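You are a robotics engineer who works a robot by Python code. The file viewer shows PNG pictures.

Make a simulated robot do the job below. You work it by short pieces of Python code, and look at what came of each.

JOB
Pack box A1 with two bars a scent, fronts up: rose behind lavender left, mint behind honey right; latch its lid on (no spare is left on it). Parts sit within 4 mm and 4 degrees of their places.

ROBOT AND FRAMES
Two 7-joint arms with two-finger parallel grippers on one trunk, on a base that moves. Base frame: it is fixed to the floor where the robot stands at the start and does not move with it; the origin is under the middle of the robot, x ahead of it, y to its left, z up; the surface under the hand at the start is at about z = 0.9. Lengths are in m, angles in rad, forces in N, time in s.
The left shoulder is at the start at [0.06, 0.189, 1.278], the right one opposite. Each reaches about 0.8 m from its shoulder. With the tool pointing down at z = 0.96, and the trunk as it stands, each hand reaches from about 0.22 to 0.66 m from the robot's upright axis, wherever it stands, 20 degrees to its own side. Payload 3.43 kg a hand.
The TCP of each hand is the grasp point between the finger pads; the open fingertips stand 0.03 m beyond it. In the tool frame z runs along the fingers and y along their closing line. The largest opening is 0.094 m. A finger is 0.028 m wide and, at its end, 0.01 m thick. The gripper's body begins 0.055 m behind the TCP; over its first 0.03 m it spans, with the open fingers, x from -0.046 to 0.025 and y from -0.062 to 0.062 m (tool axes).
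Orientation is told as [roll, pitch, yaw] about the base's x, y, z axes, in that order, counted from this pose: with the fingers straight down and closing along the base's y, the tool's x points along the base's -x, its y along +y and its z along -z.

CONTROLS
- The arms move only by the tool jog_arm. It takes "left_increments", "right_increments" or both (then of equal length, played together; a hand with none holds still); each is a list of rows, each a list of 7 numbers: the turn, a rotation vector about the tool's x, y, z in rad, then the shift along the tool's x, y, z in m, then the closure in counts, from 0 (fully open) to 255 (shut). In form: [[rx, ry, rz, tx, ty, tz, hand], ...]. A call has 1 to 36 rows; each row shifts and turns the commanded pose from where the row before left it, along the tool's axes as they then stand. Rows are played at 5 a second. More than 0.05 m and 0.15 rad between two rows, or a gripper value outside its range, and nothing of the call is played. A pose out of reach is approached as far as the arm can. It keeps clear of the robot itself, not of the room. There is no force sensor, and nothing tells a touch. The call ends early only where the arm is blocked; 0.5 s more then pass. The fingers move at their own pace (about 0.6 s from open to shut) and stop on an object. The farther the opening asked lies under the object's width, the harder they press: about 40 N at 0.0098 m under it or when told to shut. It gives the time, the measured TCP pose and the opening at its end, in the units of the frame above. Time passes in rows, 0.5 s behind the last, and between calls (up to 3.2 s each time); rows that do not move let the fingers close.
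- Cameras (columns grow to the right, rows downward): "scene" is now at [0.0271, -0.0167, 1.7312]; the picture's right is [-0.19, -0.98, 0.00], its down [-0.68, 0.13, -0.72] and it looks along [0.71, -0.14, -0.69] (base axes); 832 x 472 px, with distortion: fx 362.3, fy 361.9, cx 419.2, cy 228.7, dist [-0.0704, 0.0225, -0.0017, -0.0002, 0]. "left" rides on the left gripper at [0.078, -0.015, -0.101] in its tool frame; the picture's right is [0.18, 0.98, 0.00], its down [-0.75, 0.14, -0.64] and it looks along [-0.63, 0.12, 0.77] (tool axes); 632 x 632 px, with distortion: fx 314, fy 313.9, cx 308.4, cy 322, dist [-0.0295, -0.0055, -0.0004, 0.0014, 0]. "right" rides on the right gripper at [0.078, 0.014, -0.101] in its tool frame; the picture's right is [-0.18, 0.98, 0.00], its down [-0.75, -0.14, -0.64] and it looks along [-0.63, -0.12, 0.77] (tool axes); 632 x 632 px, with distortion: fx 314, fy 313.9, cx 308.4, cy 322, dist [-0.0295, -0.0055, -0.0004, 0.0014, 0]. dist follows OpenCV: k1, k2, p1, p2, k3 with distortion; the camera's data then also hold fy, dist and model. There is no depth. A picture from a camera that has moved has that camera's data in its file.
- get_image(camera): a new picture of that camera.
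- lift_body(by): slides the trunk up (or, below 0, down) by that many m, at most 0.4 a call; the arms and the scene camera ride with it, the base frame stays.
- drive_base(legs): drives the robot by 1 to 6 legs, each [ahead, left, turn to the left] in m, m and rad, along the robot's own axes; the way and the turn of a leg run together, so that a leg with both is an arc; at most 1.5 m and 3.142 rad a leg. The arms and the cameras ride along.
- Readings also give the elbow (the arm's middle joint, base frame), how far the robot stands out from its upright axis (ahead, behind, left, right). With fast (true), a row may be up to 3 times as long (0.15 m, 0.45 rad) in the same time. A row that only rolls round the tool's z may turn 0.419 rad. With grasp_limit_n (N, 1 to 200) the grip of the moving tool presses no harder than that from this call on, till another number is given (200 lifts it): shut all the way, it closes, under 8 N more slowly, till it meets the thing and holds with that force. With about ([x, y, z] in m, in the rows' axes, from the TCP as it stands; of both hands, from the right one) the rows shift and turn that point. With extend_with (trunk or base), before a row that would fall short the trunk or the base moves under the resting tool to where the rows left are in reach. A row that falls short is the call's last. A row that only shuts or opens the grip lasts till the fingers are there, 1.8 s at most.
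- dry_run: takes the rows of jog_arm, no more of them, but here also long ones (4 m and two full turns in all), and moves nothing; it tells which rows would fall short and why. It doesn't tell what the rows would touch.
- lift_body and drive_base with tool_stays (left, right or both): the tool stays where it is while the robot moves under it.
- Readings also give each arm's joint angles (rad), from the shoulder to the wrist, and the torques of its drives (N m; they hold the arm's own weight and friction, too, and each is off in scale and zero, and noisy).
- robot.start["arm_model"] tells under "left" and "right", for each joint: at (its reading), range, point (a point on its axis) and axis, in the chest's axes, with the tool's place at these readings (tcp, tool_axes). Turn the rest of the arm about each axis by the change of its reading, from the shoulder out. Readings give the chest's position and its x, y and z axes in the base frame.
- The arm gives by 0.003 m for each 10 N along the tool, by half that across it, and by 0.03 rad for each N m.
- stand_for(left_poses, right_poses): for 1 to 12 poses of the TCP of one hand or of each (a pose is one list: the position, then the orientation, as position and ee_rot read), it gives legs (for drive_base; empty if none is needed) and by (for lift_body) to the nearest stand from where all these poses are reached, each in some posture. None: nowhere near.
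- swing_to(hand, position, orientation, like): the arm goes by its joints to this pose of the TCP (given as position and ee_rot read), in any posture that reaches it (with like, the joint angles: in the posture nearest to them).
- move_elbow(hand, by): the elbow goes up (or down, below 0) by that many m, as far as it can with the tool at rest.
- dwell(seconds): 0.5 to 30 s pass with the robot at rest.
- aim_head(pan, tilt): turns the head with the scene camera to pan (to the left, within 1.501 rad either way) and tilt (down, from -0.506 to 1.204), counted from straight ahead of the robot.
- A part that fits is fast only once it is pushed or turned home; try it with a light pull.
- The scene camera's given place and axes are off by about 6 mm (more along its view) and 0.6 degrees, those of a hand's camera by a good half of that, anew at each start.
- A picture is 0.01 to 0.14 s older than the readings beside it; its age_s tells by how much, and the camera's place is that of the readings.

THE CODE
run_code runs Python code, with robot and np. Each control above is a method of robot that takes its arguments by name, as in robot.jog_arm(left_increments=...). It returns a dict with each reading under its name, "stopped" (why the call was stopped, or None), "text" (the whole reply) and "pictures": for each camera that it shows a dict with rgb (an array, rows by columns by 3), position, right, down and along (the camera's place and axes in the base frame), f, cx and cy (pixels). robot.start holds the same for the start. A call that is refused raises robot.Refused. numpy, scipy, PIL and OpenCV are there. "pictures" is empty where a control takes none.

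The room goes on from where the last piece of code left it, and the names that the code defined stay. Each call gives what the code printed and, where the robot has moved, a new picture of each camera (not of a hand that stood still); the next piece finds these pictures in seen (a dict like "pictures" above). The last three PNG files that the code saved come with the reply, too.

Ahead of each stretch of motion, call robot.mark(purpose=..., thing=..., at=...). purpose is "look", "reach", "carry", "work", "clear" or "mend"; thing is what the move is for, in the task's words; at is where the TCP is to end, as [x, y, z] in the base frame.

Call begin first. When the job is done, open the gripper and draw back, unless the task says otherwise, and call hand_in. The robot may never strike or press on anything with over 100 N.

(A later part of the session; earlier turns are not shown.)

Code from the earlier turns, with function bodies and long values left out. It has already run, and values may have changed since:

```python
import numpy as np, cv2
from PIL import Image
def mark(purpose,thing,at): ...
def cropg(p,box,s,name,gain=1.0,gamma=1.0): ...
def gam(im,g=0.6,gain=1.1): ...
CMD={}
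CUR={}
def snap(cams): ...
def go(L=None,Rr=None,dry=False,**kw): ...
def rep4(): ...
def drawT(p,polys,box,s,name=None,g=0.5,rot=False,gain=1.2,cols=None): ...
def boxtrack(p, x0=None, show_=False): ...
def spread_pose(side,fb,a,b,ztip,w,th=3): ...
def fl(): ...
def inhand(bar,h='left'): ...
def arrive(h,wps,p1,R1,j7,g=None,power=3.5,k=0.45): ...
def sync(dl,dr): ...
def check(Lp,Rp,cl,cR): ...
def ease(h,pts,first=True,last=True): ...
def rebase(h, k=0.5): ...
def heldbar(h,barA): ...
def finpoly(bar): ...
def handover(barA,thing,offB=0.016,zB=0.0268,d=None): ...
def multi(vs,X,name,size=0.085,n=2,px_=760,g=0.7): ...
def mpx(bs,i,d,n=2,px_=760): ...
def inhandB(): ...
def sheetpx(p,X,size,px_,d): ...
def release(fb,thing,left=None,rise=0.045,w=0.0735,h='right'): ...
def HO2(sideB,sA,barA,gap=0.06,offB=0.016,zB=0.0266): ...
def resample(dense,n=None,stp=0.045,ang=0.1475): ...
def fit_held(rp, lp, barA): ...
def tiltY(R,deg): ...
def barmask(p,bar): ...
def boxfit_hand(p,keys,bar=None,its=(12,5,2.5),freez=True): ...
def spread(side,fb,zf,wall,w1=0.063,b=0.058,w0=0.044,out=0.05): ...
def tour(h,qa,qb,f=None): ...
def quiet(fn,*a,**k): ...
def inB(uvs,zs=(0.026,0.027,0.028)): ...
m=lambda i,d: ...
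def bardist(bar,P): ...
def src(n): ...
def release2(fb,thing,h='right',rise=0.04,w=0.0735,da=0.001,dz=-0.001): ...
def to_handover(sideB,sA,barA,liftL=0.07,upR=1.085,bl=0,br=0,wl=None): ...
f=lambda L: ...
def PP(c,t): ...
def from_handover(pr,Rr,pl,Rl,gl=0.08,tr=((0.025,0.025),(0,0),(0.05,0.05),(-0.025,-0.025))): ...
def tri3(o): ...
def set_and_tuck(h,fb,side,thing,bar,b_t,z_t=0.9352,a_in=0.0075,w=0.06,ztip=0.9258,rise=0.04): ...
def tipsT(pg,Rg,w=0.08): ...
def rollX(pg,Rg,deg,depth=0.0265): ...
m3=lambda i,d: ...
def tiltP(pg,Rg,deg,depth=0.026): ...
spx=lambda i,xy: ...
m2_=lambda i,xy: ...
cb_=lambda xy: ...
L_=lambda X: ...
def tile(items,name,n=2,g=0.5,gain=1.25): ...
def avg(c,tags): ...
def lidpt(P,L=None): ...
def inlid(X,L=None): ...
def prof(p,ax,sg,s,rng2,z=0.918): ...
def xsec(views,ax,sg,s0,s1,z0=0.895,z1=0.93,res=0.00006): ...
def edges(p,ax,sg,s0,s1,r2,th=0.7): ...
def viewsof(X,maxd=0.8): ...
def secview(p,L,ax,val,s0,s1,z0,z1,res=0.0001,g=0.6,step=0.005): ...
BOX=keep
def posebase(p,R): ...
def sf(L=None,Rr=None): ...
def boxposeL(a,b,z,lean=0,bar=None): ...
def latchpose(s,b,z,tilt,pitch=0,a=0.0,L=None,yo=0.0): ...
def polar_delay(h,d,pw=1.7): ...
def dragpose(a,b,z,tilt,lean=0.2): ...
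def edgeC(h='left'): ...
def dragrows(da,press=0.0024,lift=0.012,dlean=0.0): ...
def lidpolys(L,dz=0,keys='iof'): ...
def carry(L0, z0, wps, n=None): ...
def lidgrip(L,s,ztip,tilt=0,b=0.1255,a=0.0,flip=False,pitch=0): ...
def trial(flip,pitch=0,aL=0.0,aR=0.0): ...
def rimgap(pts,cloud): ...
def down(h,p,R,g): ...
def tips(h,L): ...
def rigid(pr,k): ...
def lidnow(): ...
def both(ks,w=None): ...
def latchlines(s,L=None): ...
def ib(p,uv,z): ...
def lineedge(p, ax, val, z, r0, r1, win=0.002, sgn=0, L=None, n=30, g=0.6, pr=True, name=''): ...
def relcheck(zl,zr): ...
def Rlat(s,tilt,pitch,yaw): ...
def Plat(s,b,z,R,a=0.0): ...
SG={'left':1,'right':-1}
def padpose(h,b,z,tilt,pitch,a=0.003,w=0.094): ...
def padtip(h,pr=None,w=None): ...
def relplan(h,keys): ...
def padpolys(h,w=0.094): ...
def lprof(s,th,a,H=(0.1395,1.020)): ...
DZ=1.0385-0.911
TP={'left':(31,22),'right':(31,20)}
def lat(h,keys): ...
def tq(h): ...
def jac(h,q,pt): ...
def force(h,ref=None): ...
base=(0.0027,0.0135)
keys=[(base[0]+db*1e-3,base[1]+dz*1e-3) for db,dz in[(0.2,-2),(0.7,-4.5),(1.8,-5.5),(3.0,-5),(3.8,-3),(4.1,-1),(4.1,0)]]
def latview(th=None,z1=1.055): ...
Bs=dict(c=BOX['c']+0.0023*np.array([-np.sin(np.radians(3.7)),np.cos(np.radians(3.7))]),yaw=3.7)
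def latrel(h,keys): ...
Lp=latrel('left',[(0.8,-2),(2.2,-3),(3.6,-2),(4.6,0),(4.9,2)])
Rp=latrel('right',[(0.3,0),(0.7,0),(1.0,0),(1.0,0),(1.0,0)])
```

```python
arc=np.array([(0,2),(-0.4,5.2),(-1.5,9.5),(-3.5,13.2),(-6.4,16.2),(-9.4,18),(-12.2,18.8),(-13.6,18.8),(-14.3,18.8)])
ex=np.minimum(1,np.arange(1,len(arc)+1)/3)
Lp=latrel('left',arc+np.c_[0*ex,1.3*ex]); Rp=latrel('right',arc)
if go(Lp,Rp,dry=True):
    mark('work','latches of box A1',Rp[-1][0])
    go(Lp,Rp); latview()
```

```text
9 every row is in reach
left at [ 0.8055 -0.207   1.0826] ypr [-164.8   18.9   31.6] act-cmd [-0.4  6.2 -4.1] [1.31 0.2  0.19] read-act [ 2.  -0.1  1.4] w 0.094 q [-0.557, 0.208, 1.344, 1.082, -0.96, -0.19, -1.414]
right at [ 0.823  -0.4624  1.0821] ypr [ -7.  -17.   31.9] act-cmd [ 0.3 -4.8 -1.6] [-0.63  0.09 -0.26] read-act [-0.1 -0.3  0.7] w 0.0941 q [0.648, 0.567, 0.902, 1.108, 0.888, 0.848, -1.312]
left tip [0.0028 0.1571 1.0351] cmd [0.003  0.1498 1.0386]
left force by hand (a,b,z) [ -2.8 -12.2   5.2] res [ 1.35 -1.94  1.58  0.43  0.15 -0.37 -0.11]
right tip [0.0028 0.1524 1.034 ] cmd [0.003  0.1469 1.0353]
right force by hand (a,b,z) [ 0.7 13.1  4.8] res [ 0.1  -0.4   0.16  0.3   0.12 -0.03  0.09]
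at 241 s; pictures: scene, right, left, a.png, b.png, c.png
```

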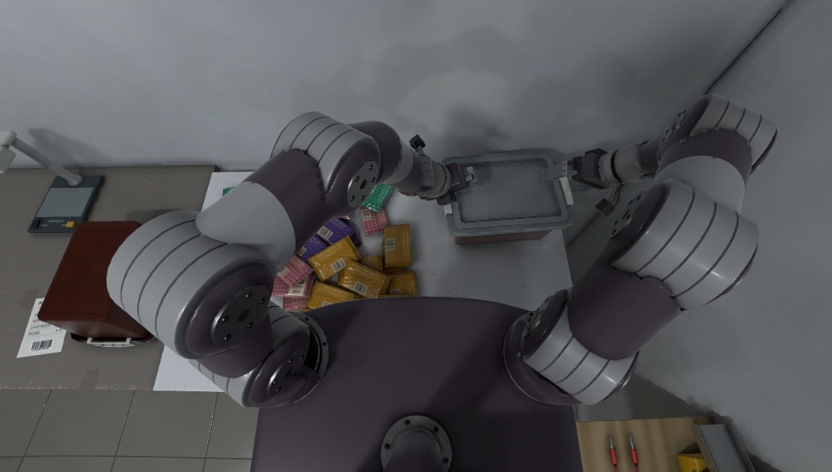

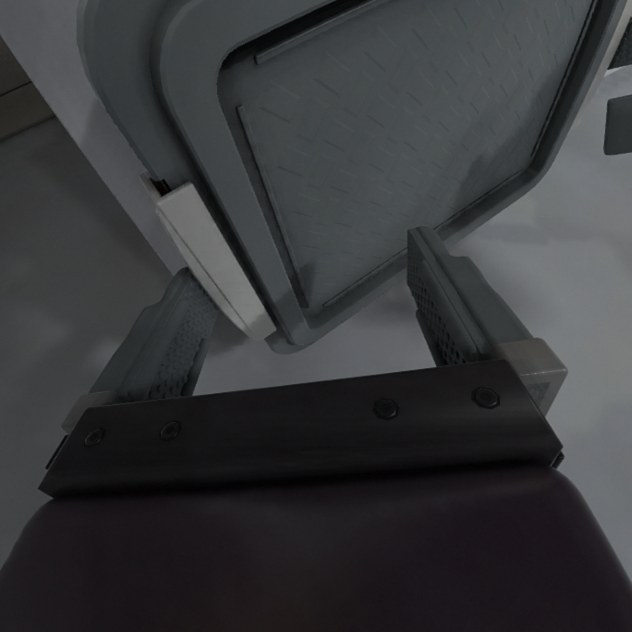

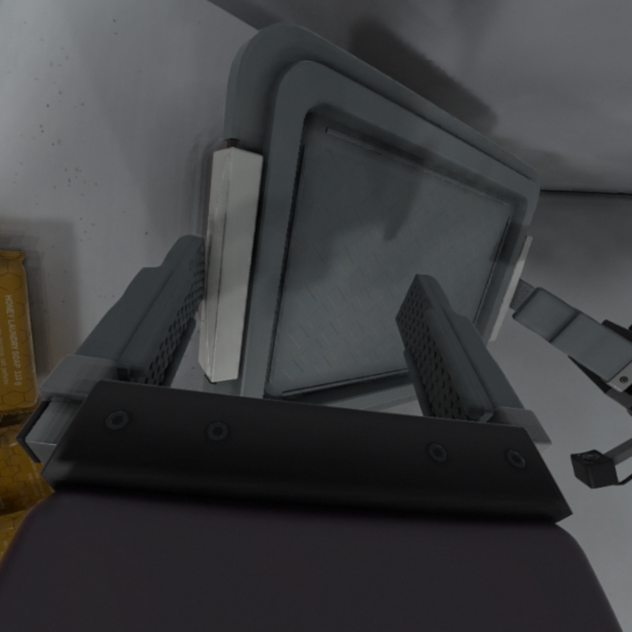

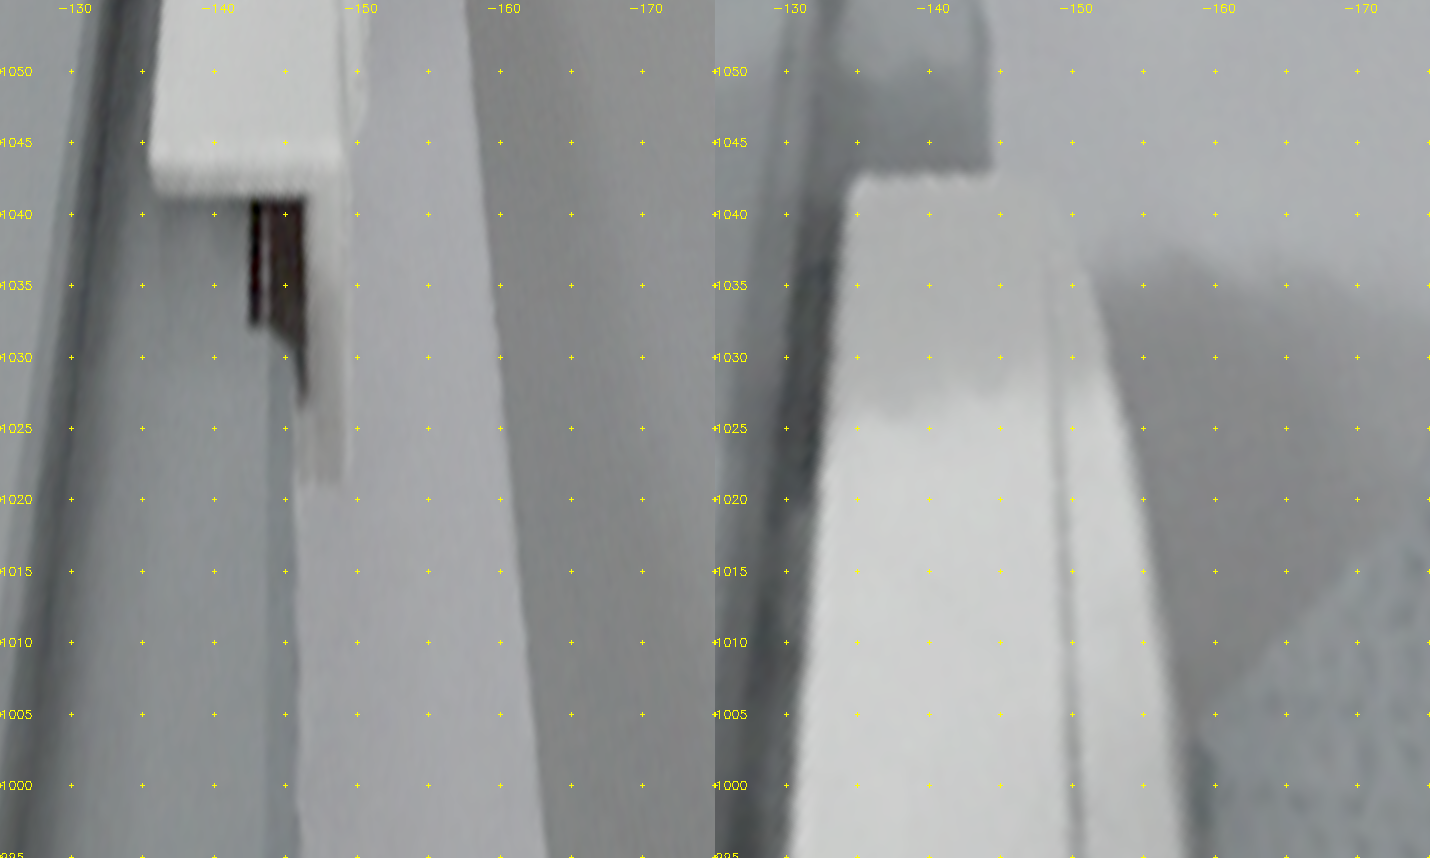

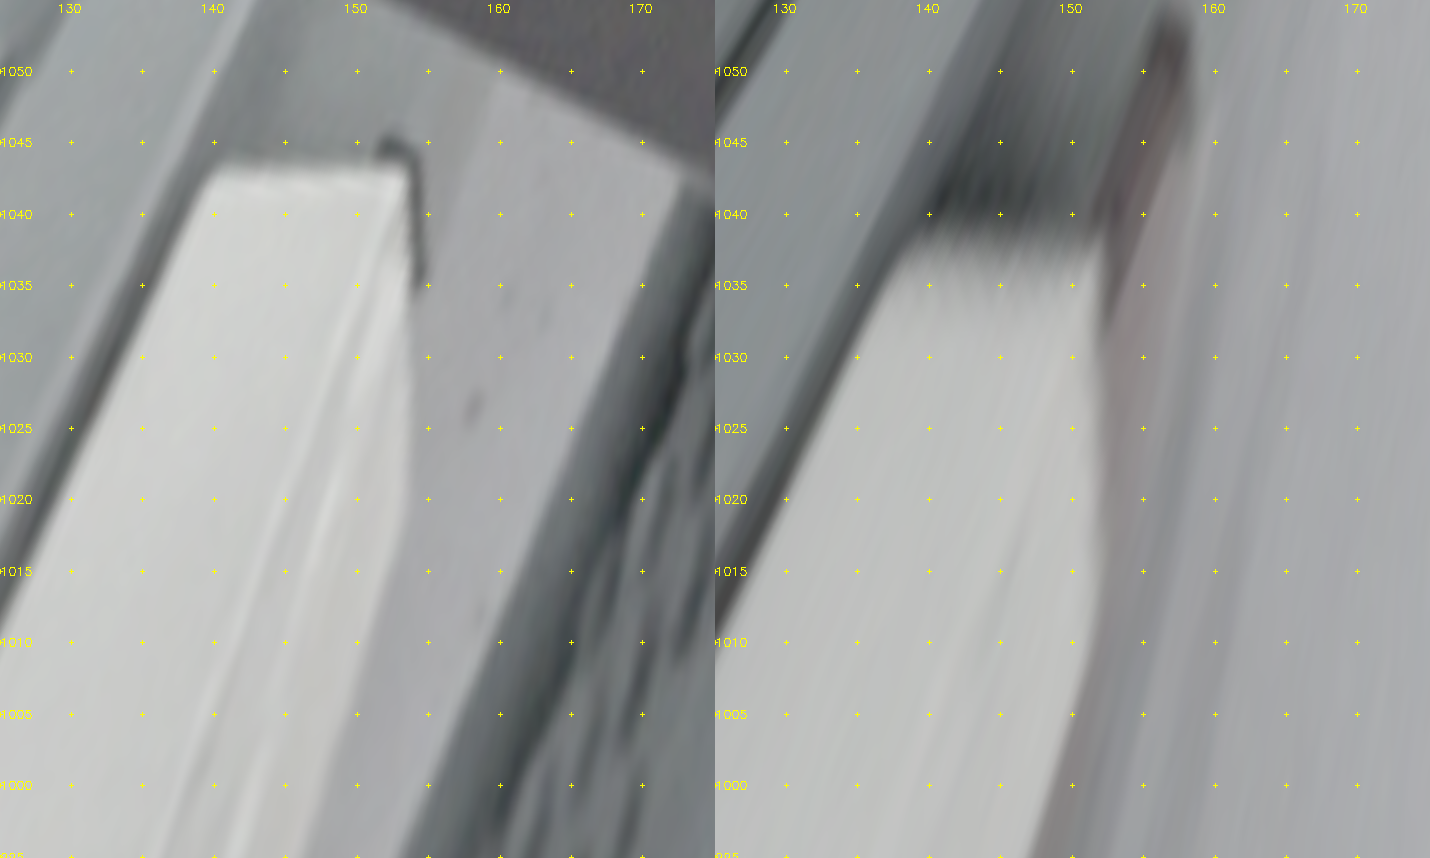

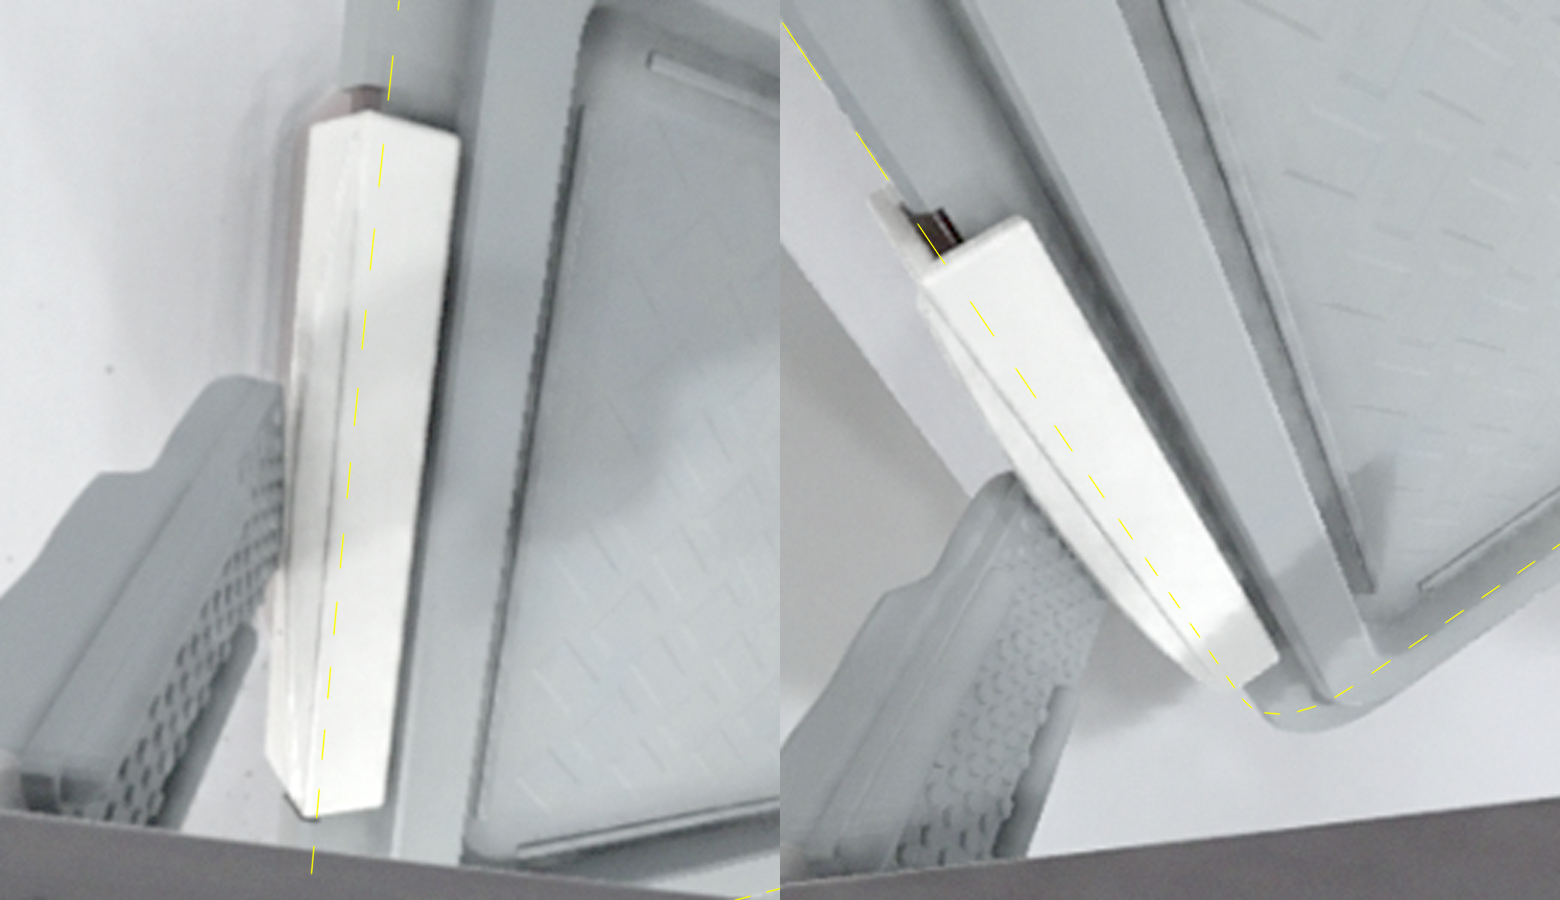

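```python
PC={h:CUR[h] for h in SG}
kk=[(1.5,-0.8),(4.5,-2.2),(8,-3.5),(13,-3),(19,2),(22,8)]
Lp=latrel('left',kk); Rp=latrel('right',kk)
mark('clear','latches of box A1',Rp[-1][0])
go(Lp,Rp); latview()
```

```text
left at [ 0.8053 -0.1889  1.0949] ypr [-164.5   18.7   32.7] act-cmd [0.8 2.3 0.3] [0.17 0.11 0.06] read-act [-0.7 -1.7  0.1] w 0.094 q [-0.506, 0.148, 1.342, 1.159, -0.997, -0.237, -1.414]
right at [ 0.8241 -0.4783  1.0909] ypr [ -7.1 -17.   32.9] act-cmd [-0.   1.2 -0.8] [ 0.27 -0.02 -0.13] read-act [-1.3 -0.9  2. ] w 0.094 q [0.682, 0.602, 0.859, 1.073, 0.848, 0.908, -1.288]
left tip [0.0039 0.1742 1.0469] cmd [0.003  0.1718 1.0466]
left force by hand (a,b,z) [0.3 0.1 1.2] res [-0.05 -0.14  0.1   0.05  0.11 -0.   -0.08]
right tip [0.003  0.1675 1.0424] cmd [0.003  0.1689 1.0433]
right force by hand (a,b,z) [ 0.5 -0.1  0.1] res [ 0.14  0.23  0.06 -0.09  0.02  0.03 -0.03]
at 244 s; pictures: scene, right, left, a.png, b.png, c.png
```

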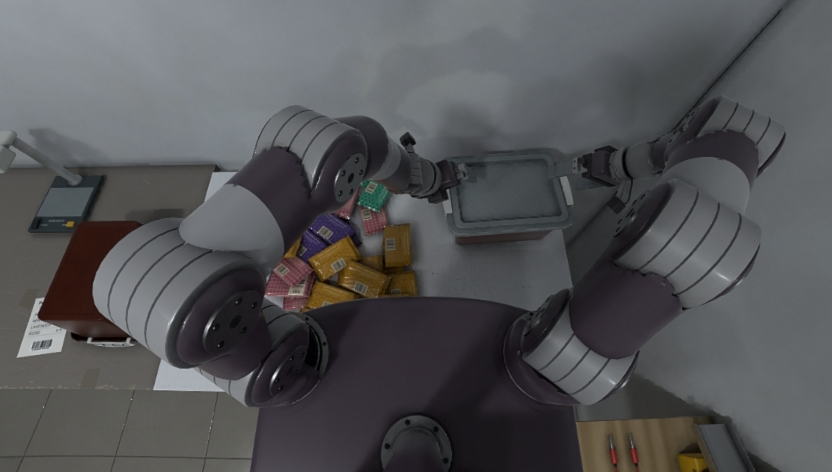

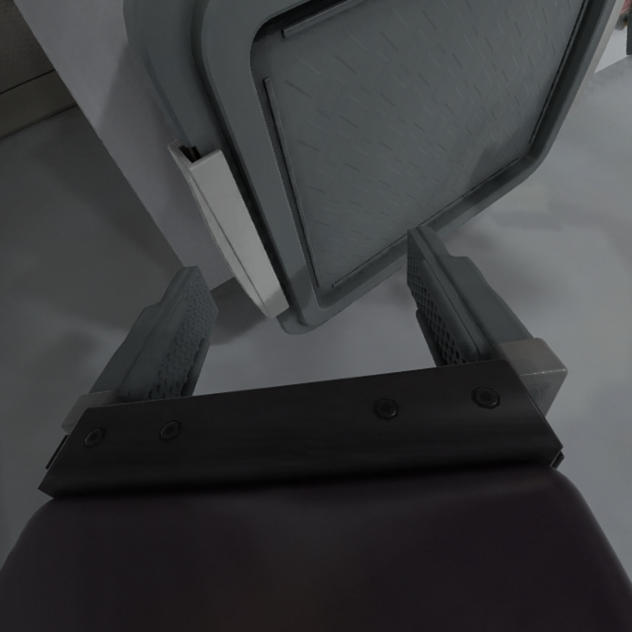

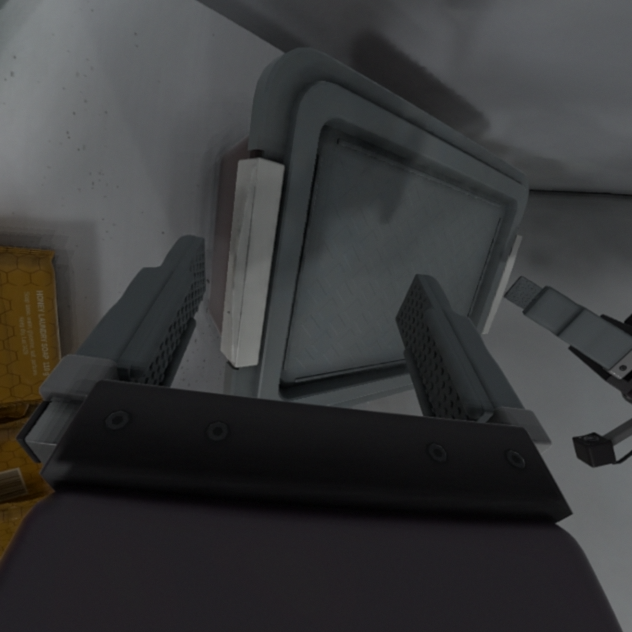

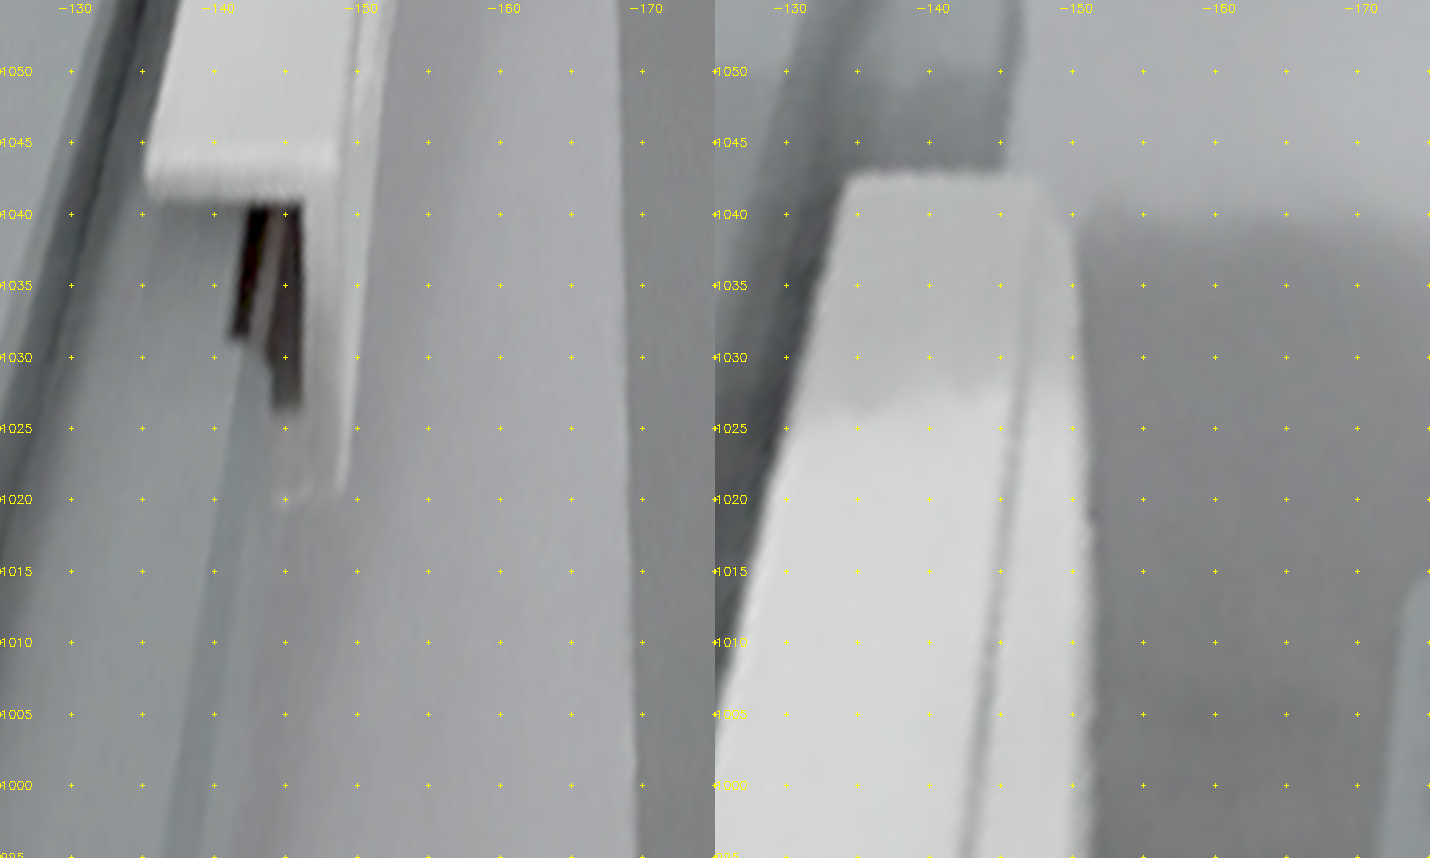

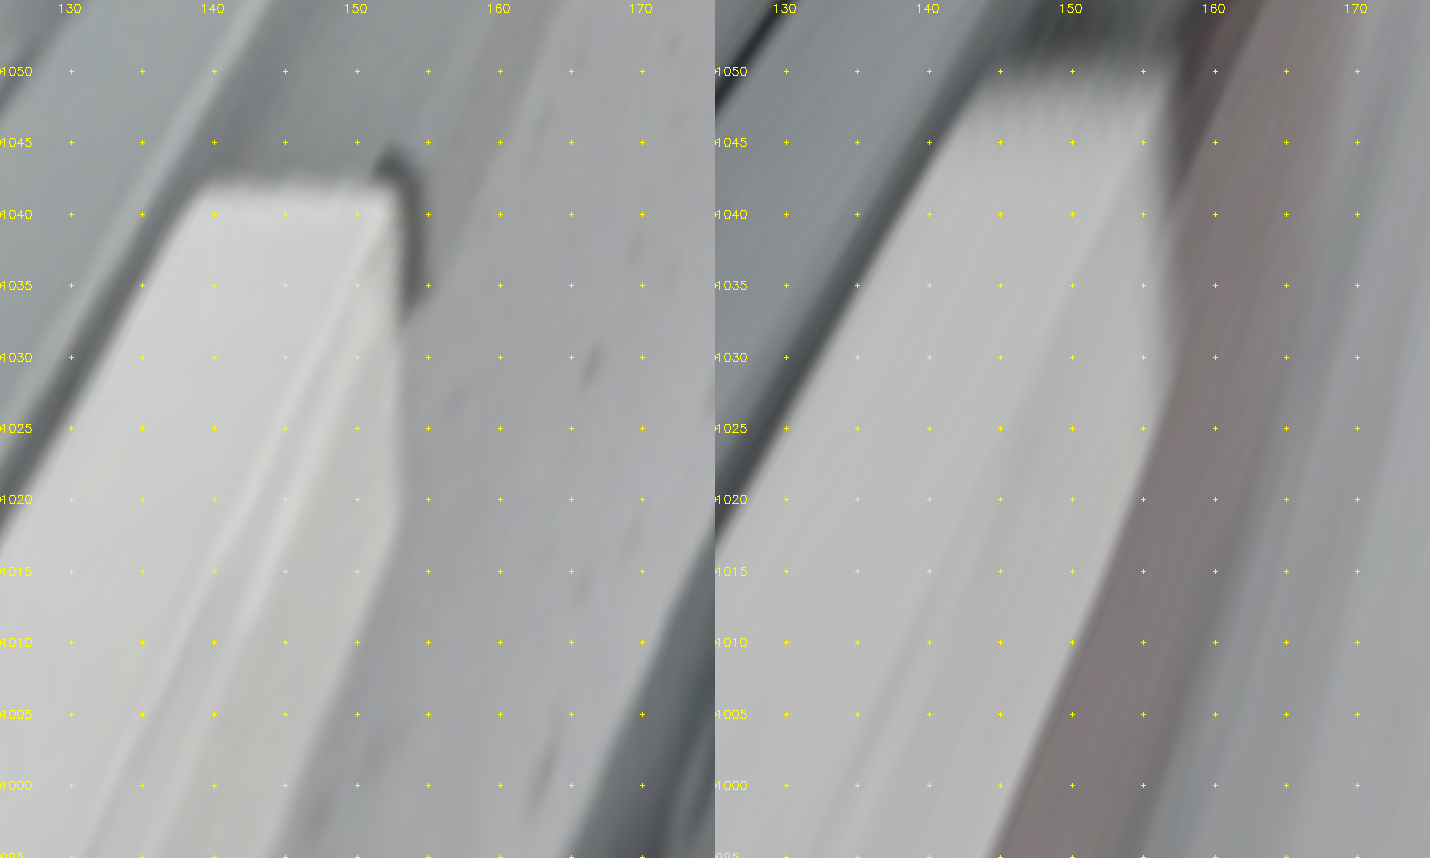

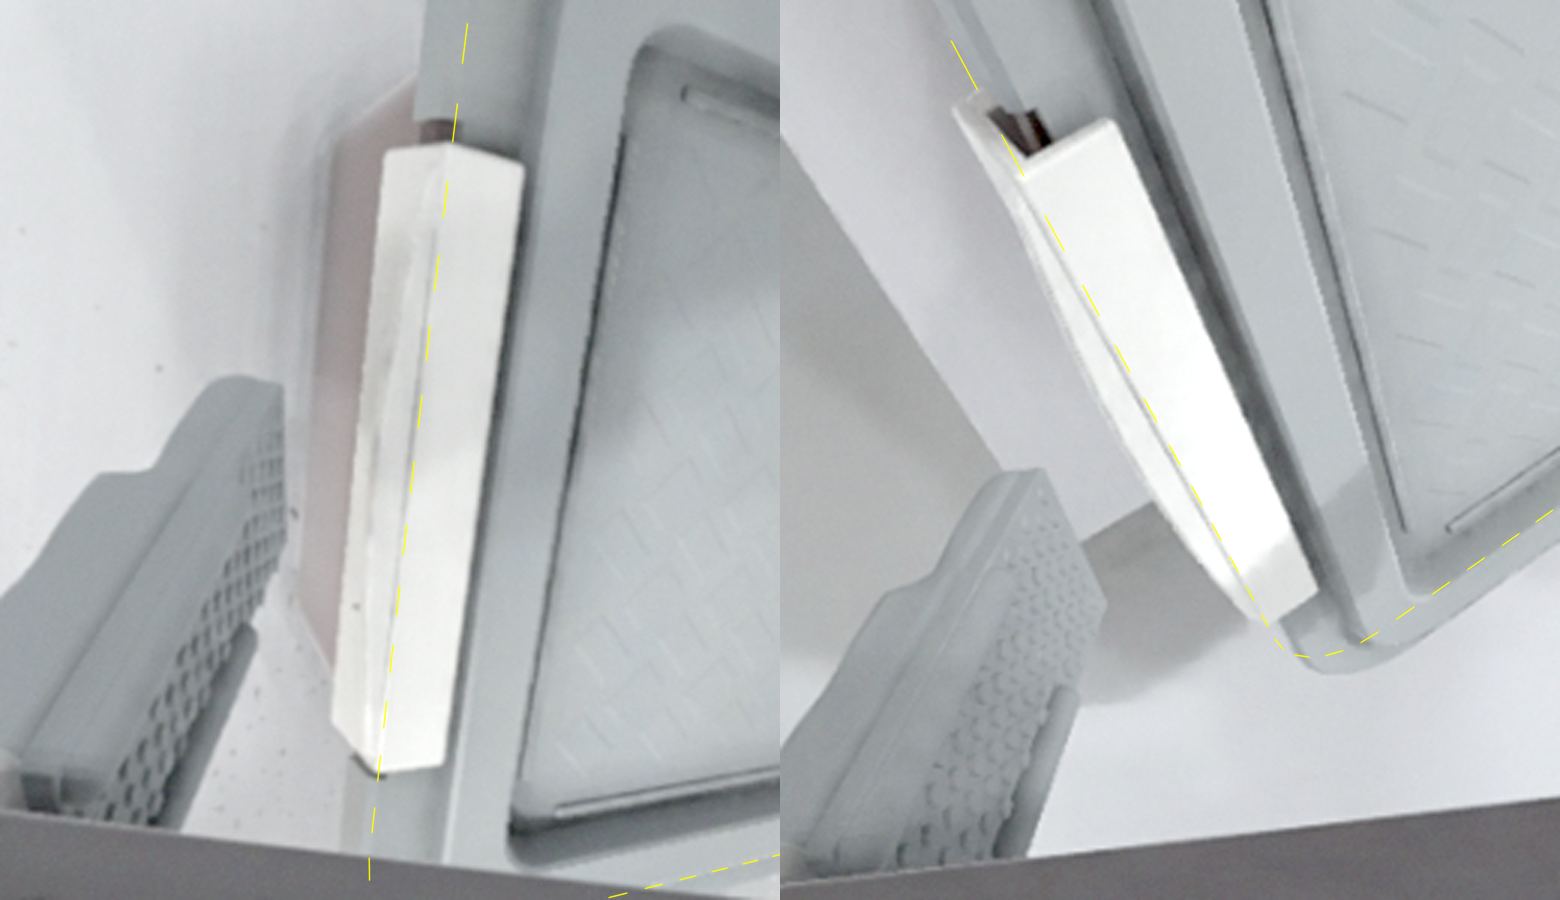

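```python
def away(h,fs,db,dz,da,dt,dp):
    t=padtip(h,CMD[h]); return [padpose(h,t[1]+db*f**1.3,t[2]+dz*f,TP[h][0]+dt*f,TP[h][1]+dp*f,a=t[0]+da*f**1.5)+(0,) for f in fs]
fs=[0.08,0.28,0.53,0.77,0.94,1.0]
Lp=away('left',fs,0.03,0.11,-0.07,0,0); Rp=away('right',fs,0.0,0.11,-0.07,-12,-3)
if go(Lp,Rp,dry=True):
    mark('clear','box A1',Rp[-1][0])
    go(Lp,Rp); snap(['scene'])
    cropg(CUR['scene'],(420,120,620,270),6,'c.png',1.2,0.55)
    for c in ['left','right']: Image.fromarray(cv2.resize(gam(CUR[c]['rgb'],0.55,1.2),None,fx=1.6,fy=1.6,interpolation=cv2.INTER_CUBIC)).save(c+'.png')
```

```text
6 every row is in reach
left at [ 0.7343 -0.1647  1.2061] ypr [-164.5   18.7   32.8] act-cmd [1.6 1.1 1.5] [0.1  0.08 0.08] read-act [ 0.6 -1.5  1. ] w 0.094 q [-0.553, -0.26, 1.084, 1.768, -1.121, -0.19, -1.244]
right at [ 0.7549 -0.473   1.1956] ypr [ -1.9 -16.2  20.1] act-cmd [-0.2  1.6 -0.1] [ 0.24 -0.2   0.15] read-act [-1.9 -0.2  0.7] w 0.094 q [0.702, 0.035, 0.958, 1.436, 0.628, 0.822, -1.18]
at 245 s; pictures: scene, right, left, c.png, left.png, right.png
```

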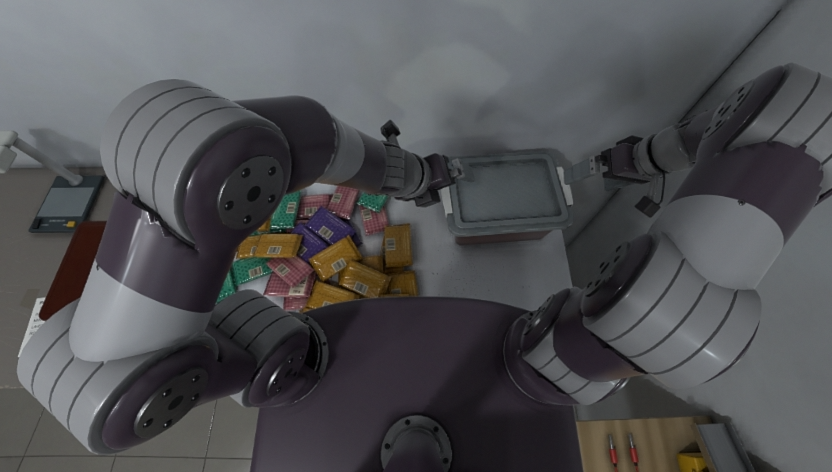

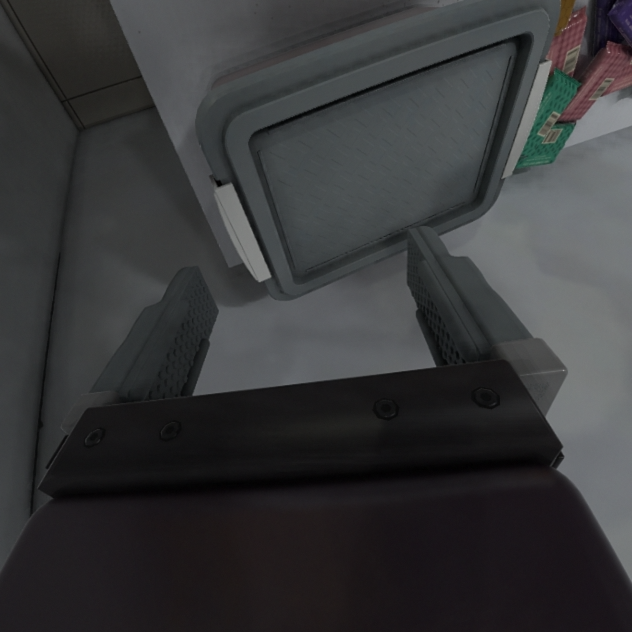

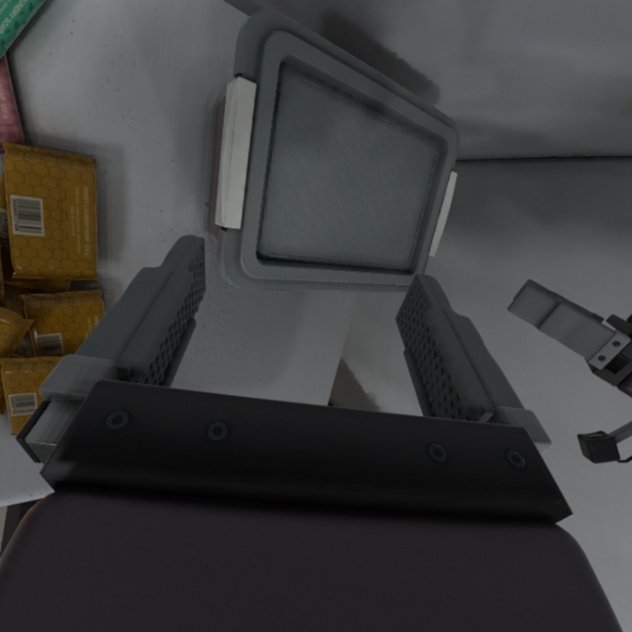

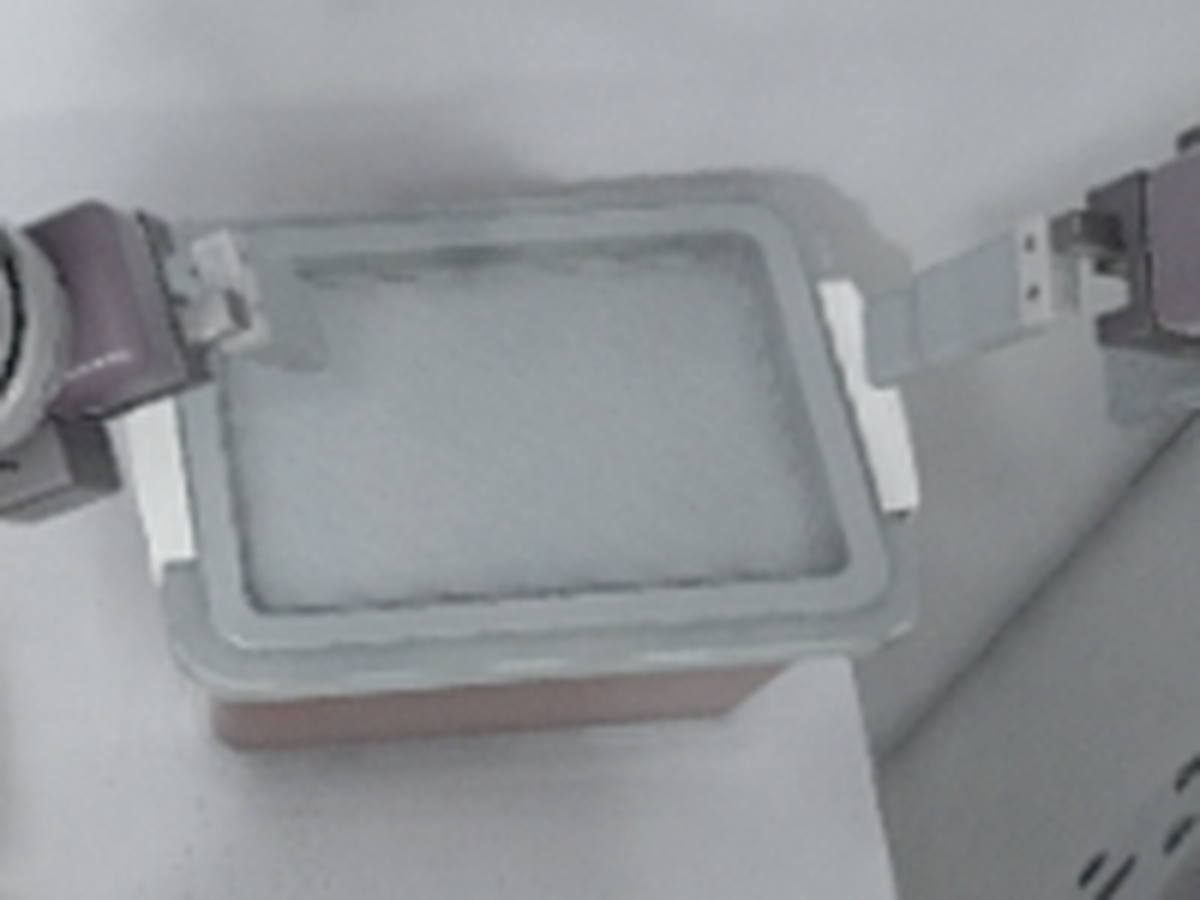

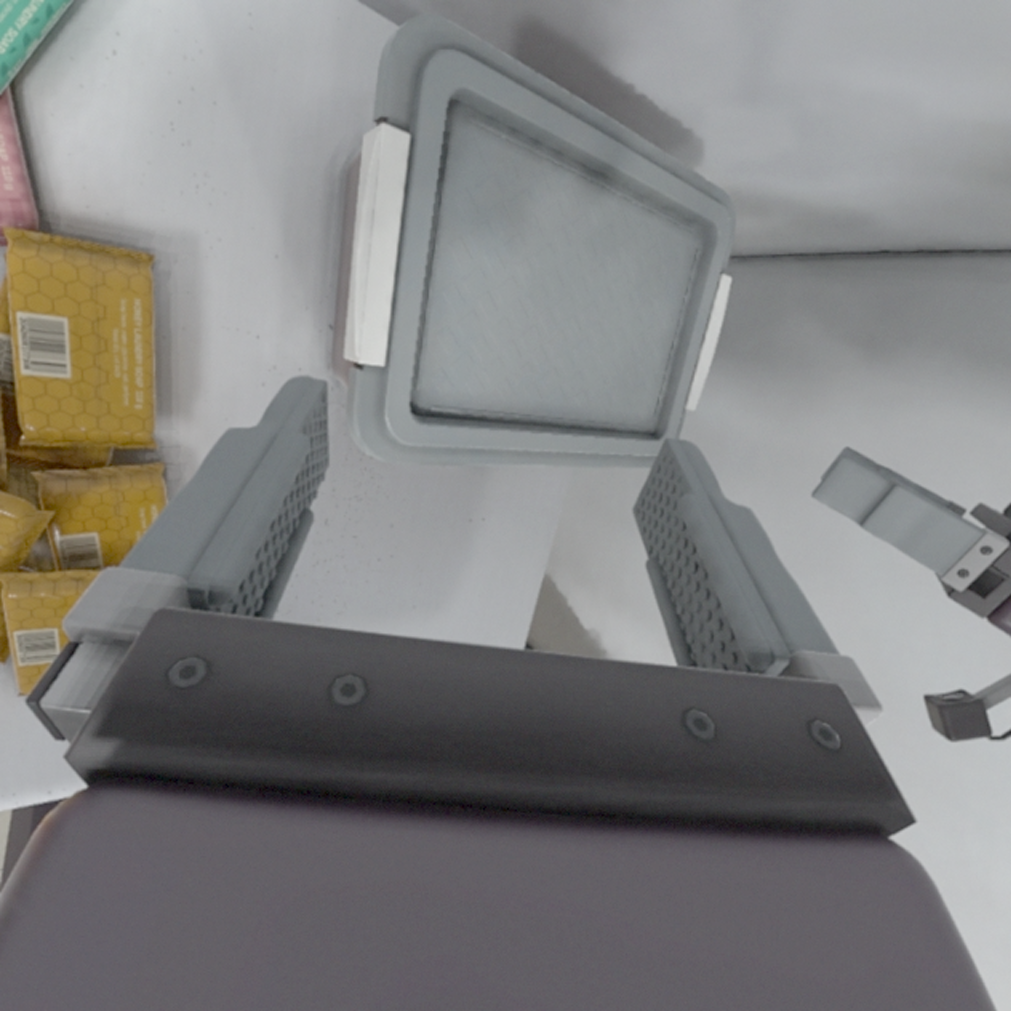

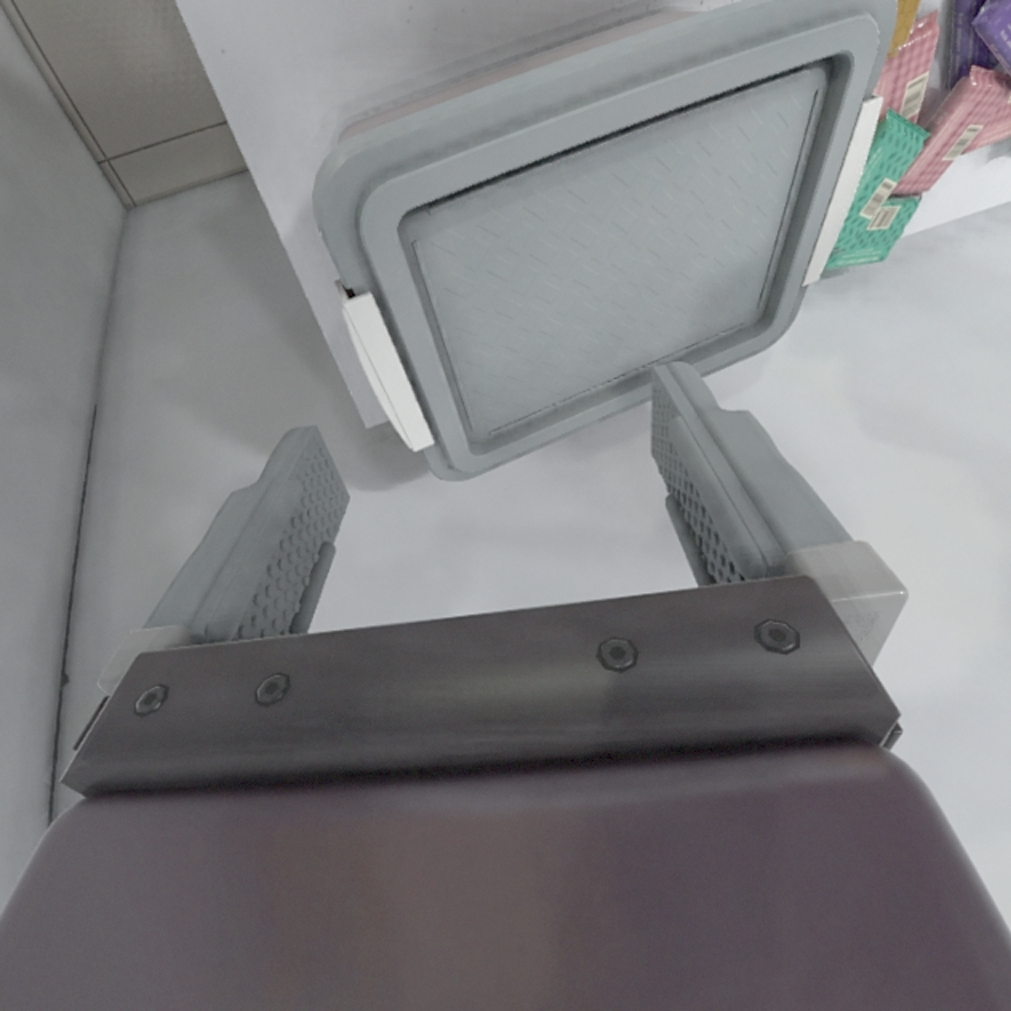

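Request:
hand_in()

```text
Handed in.
```

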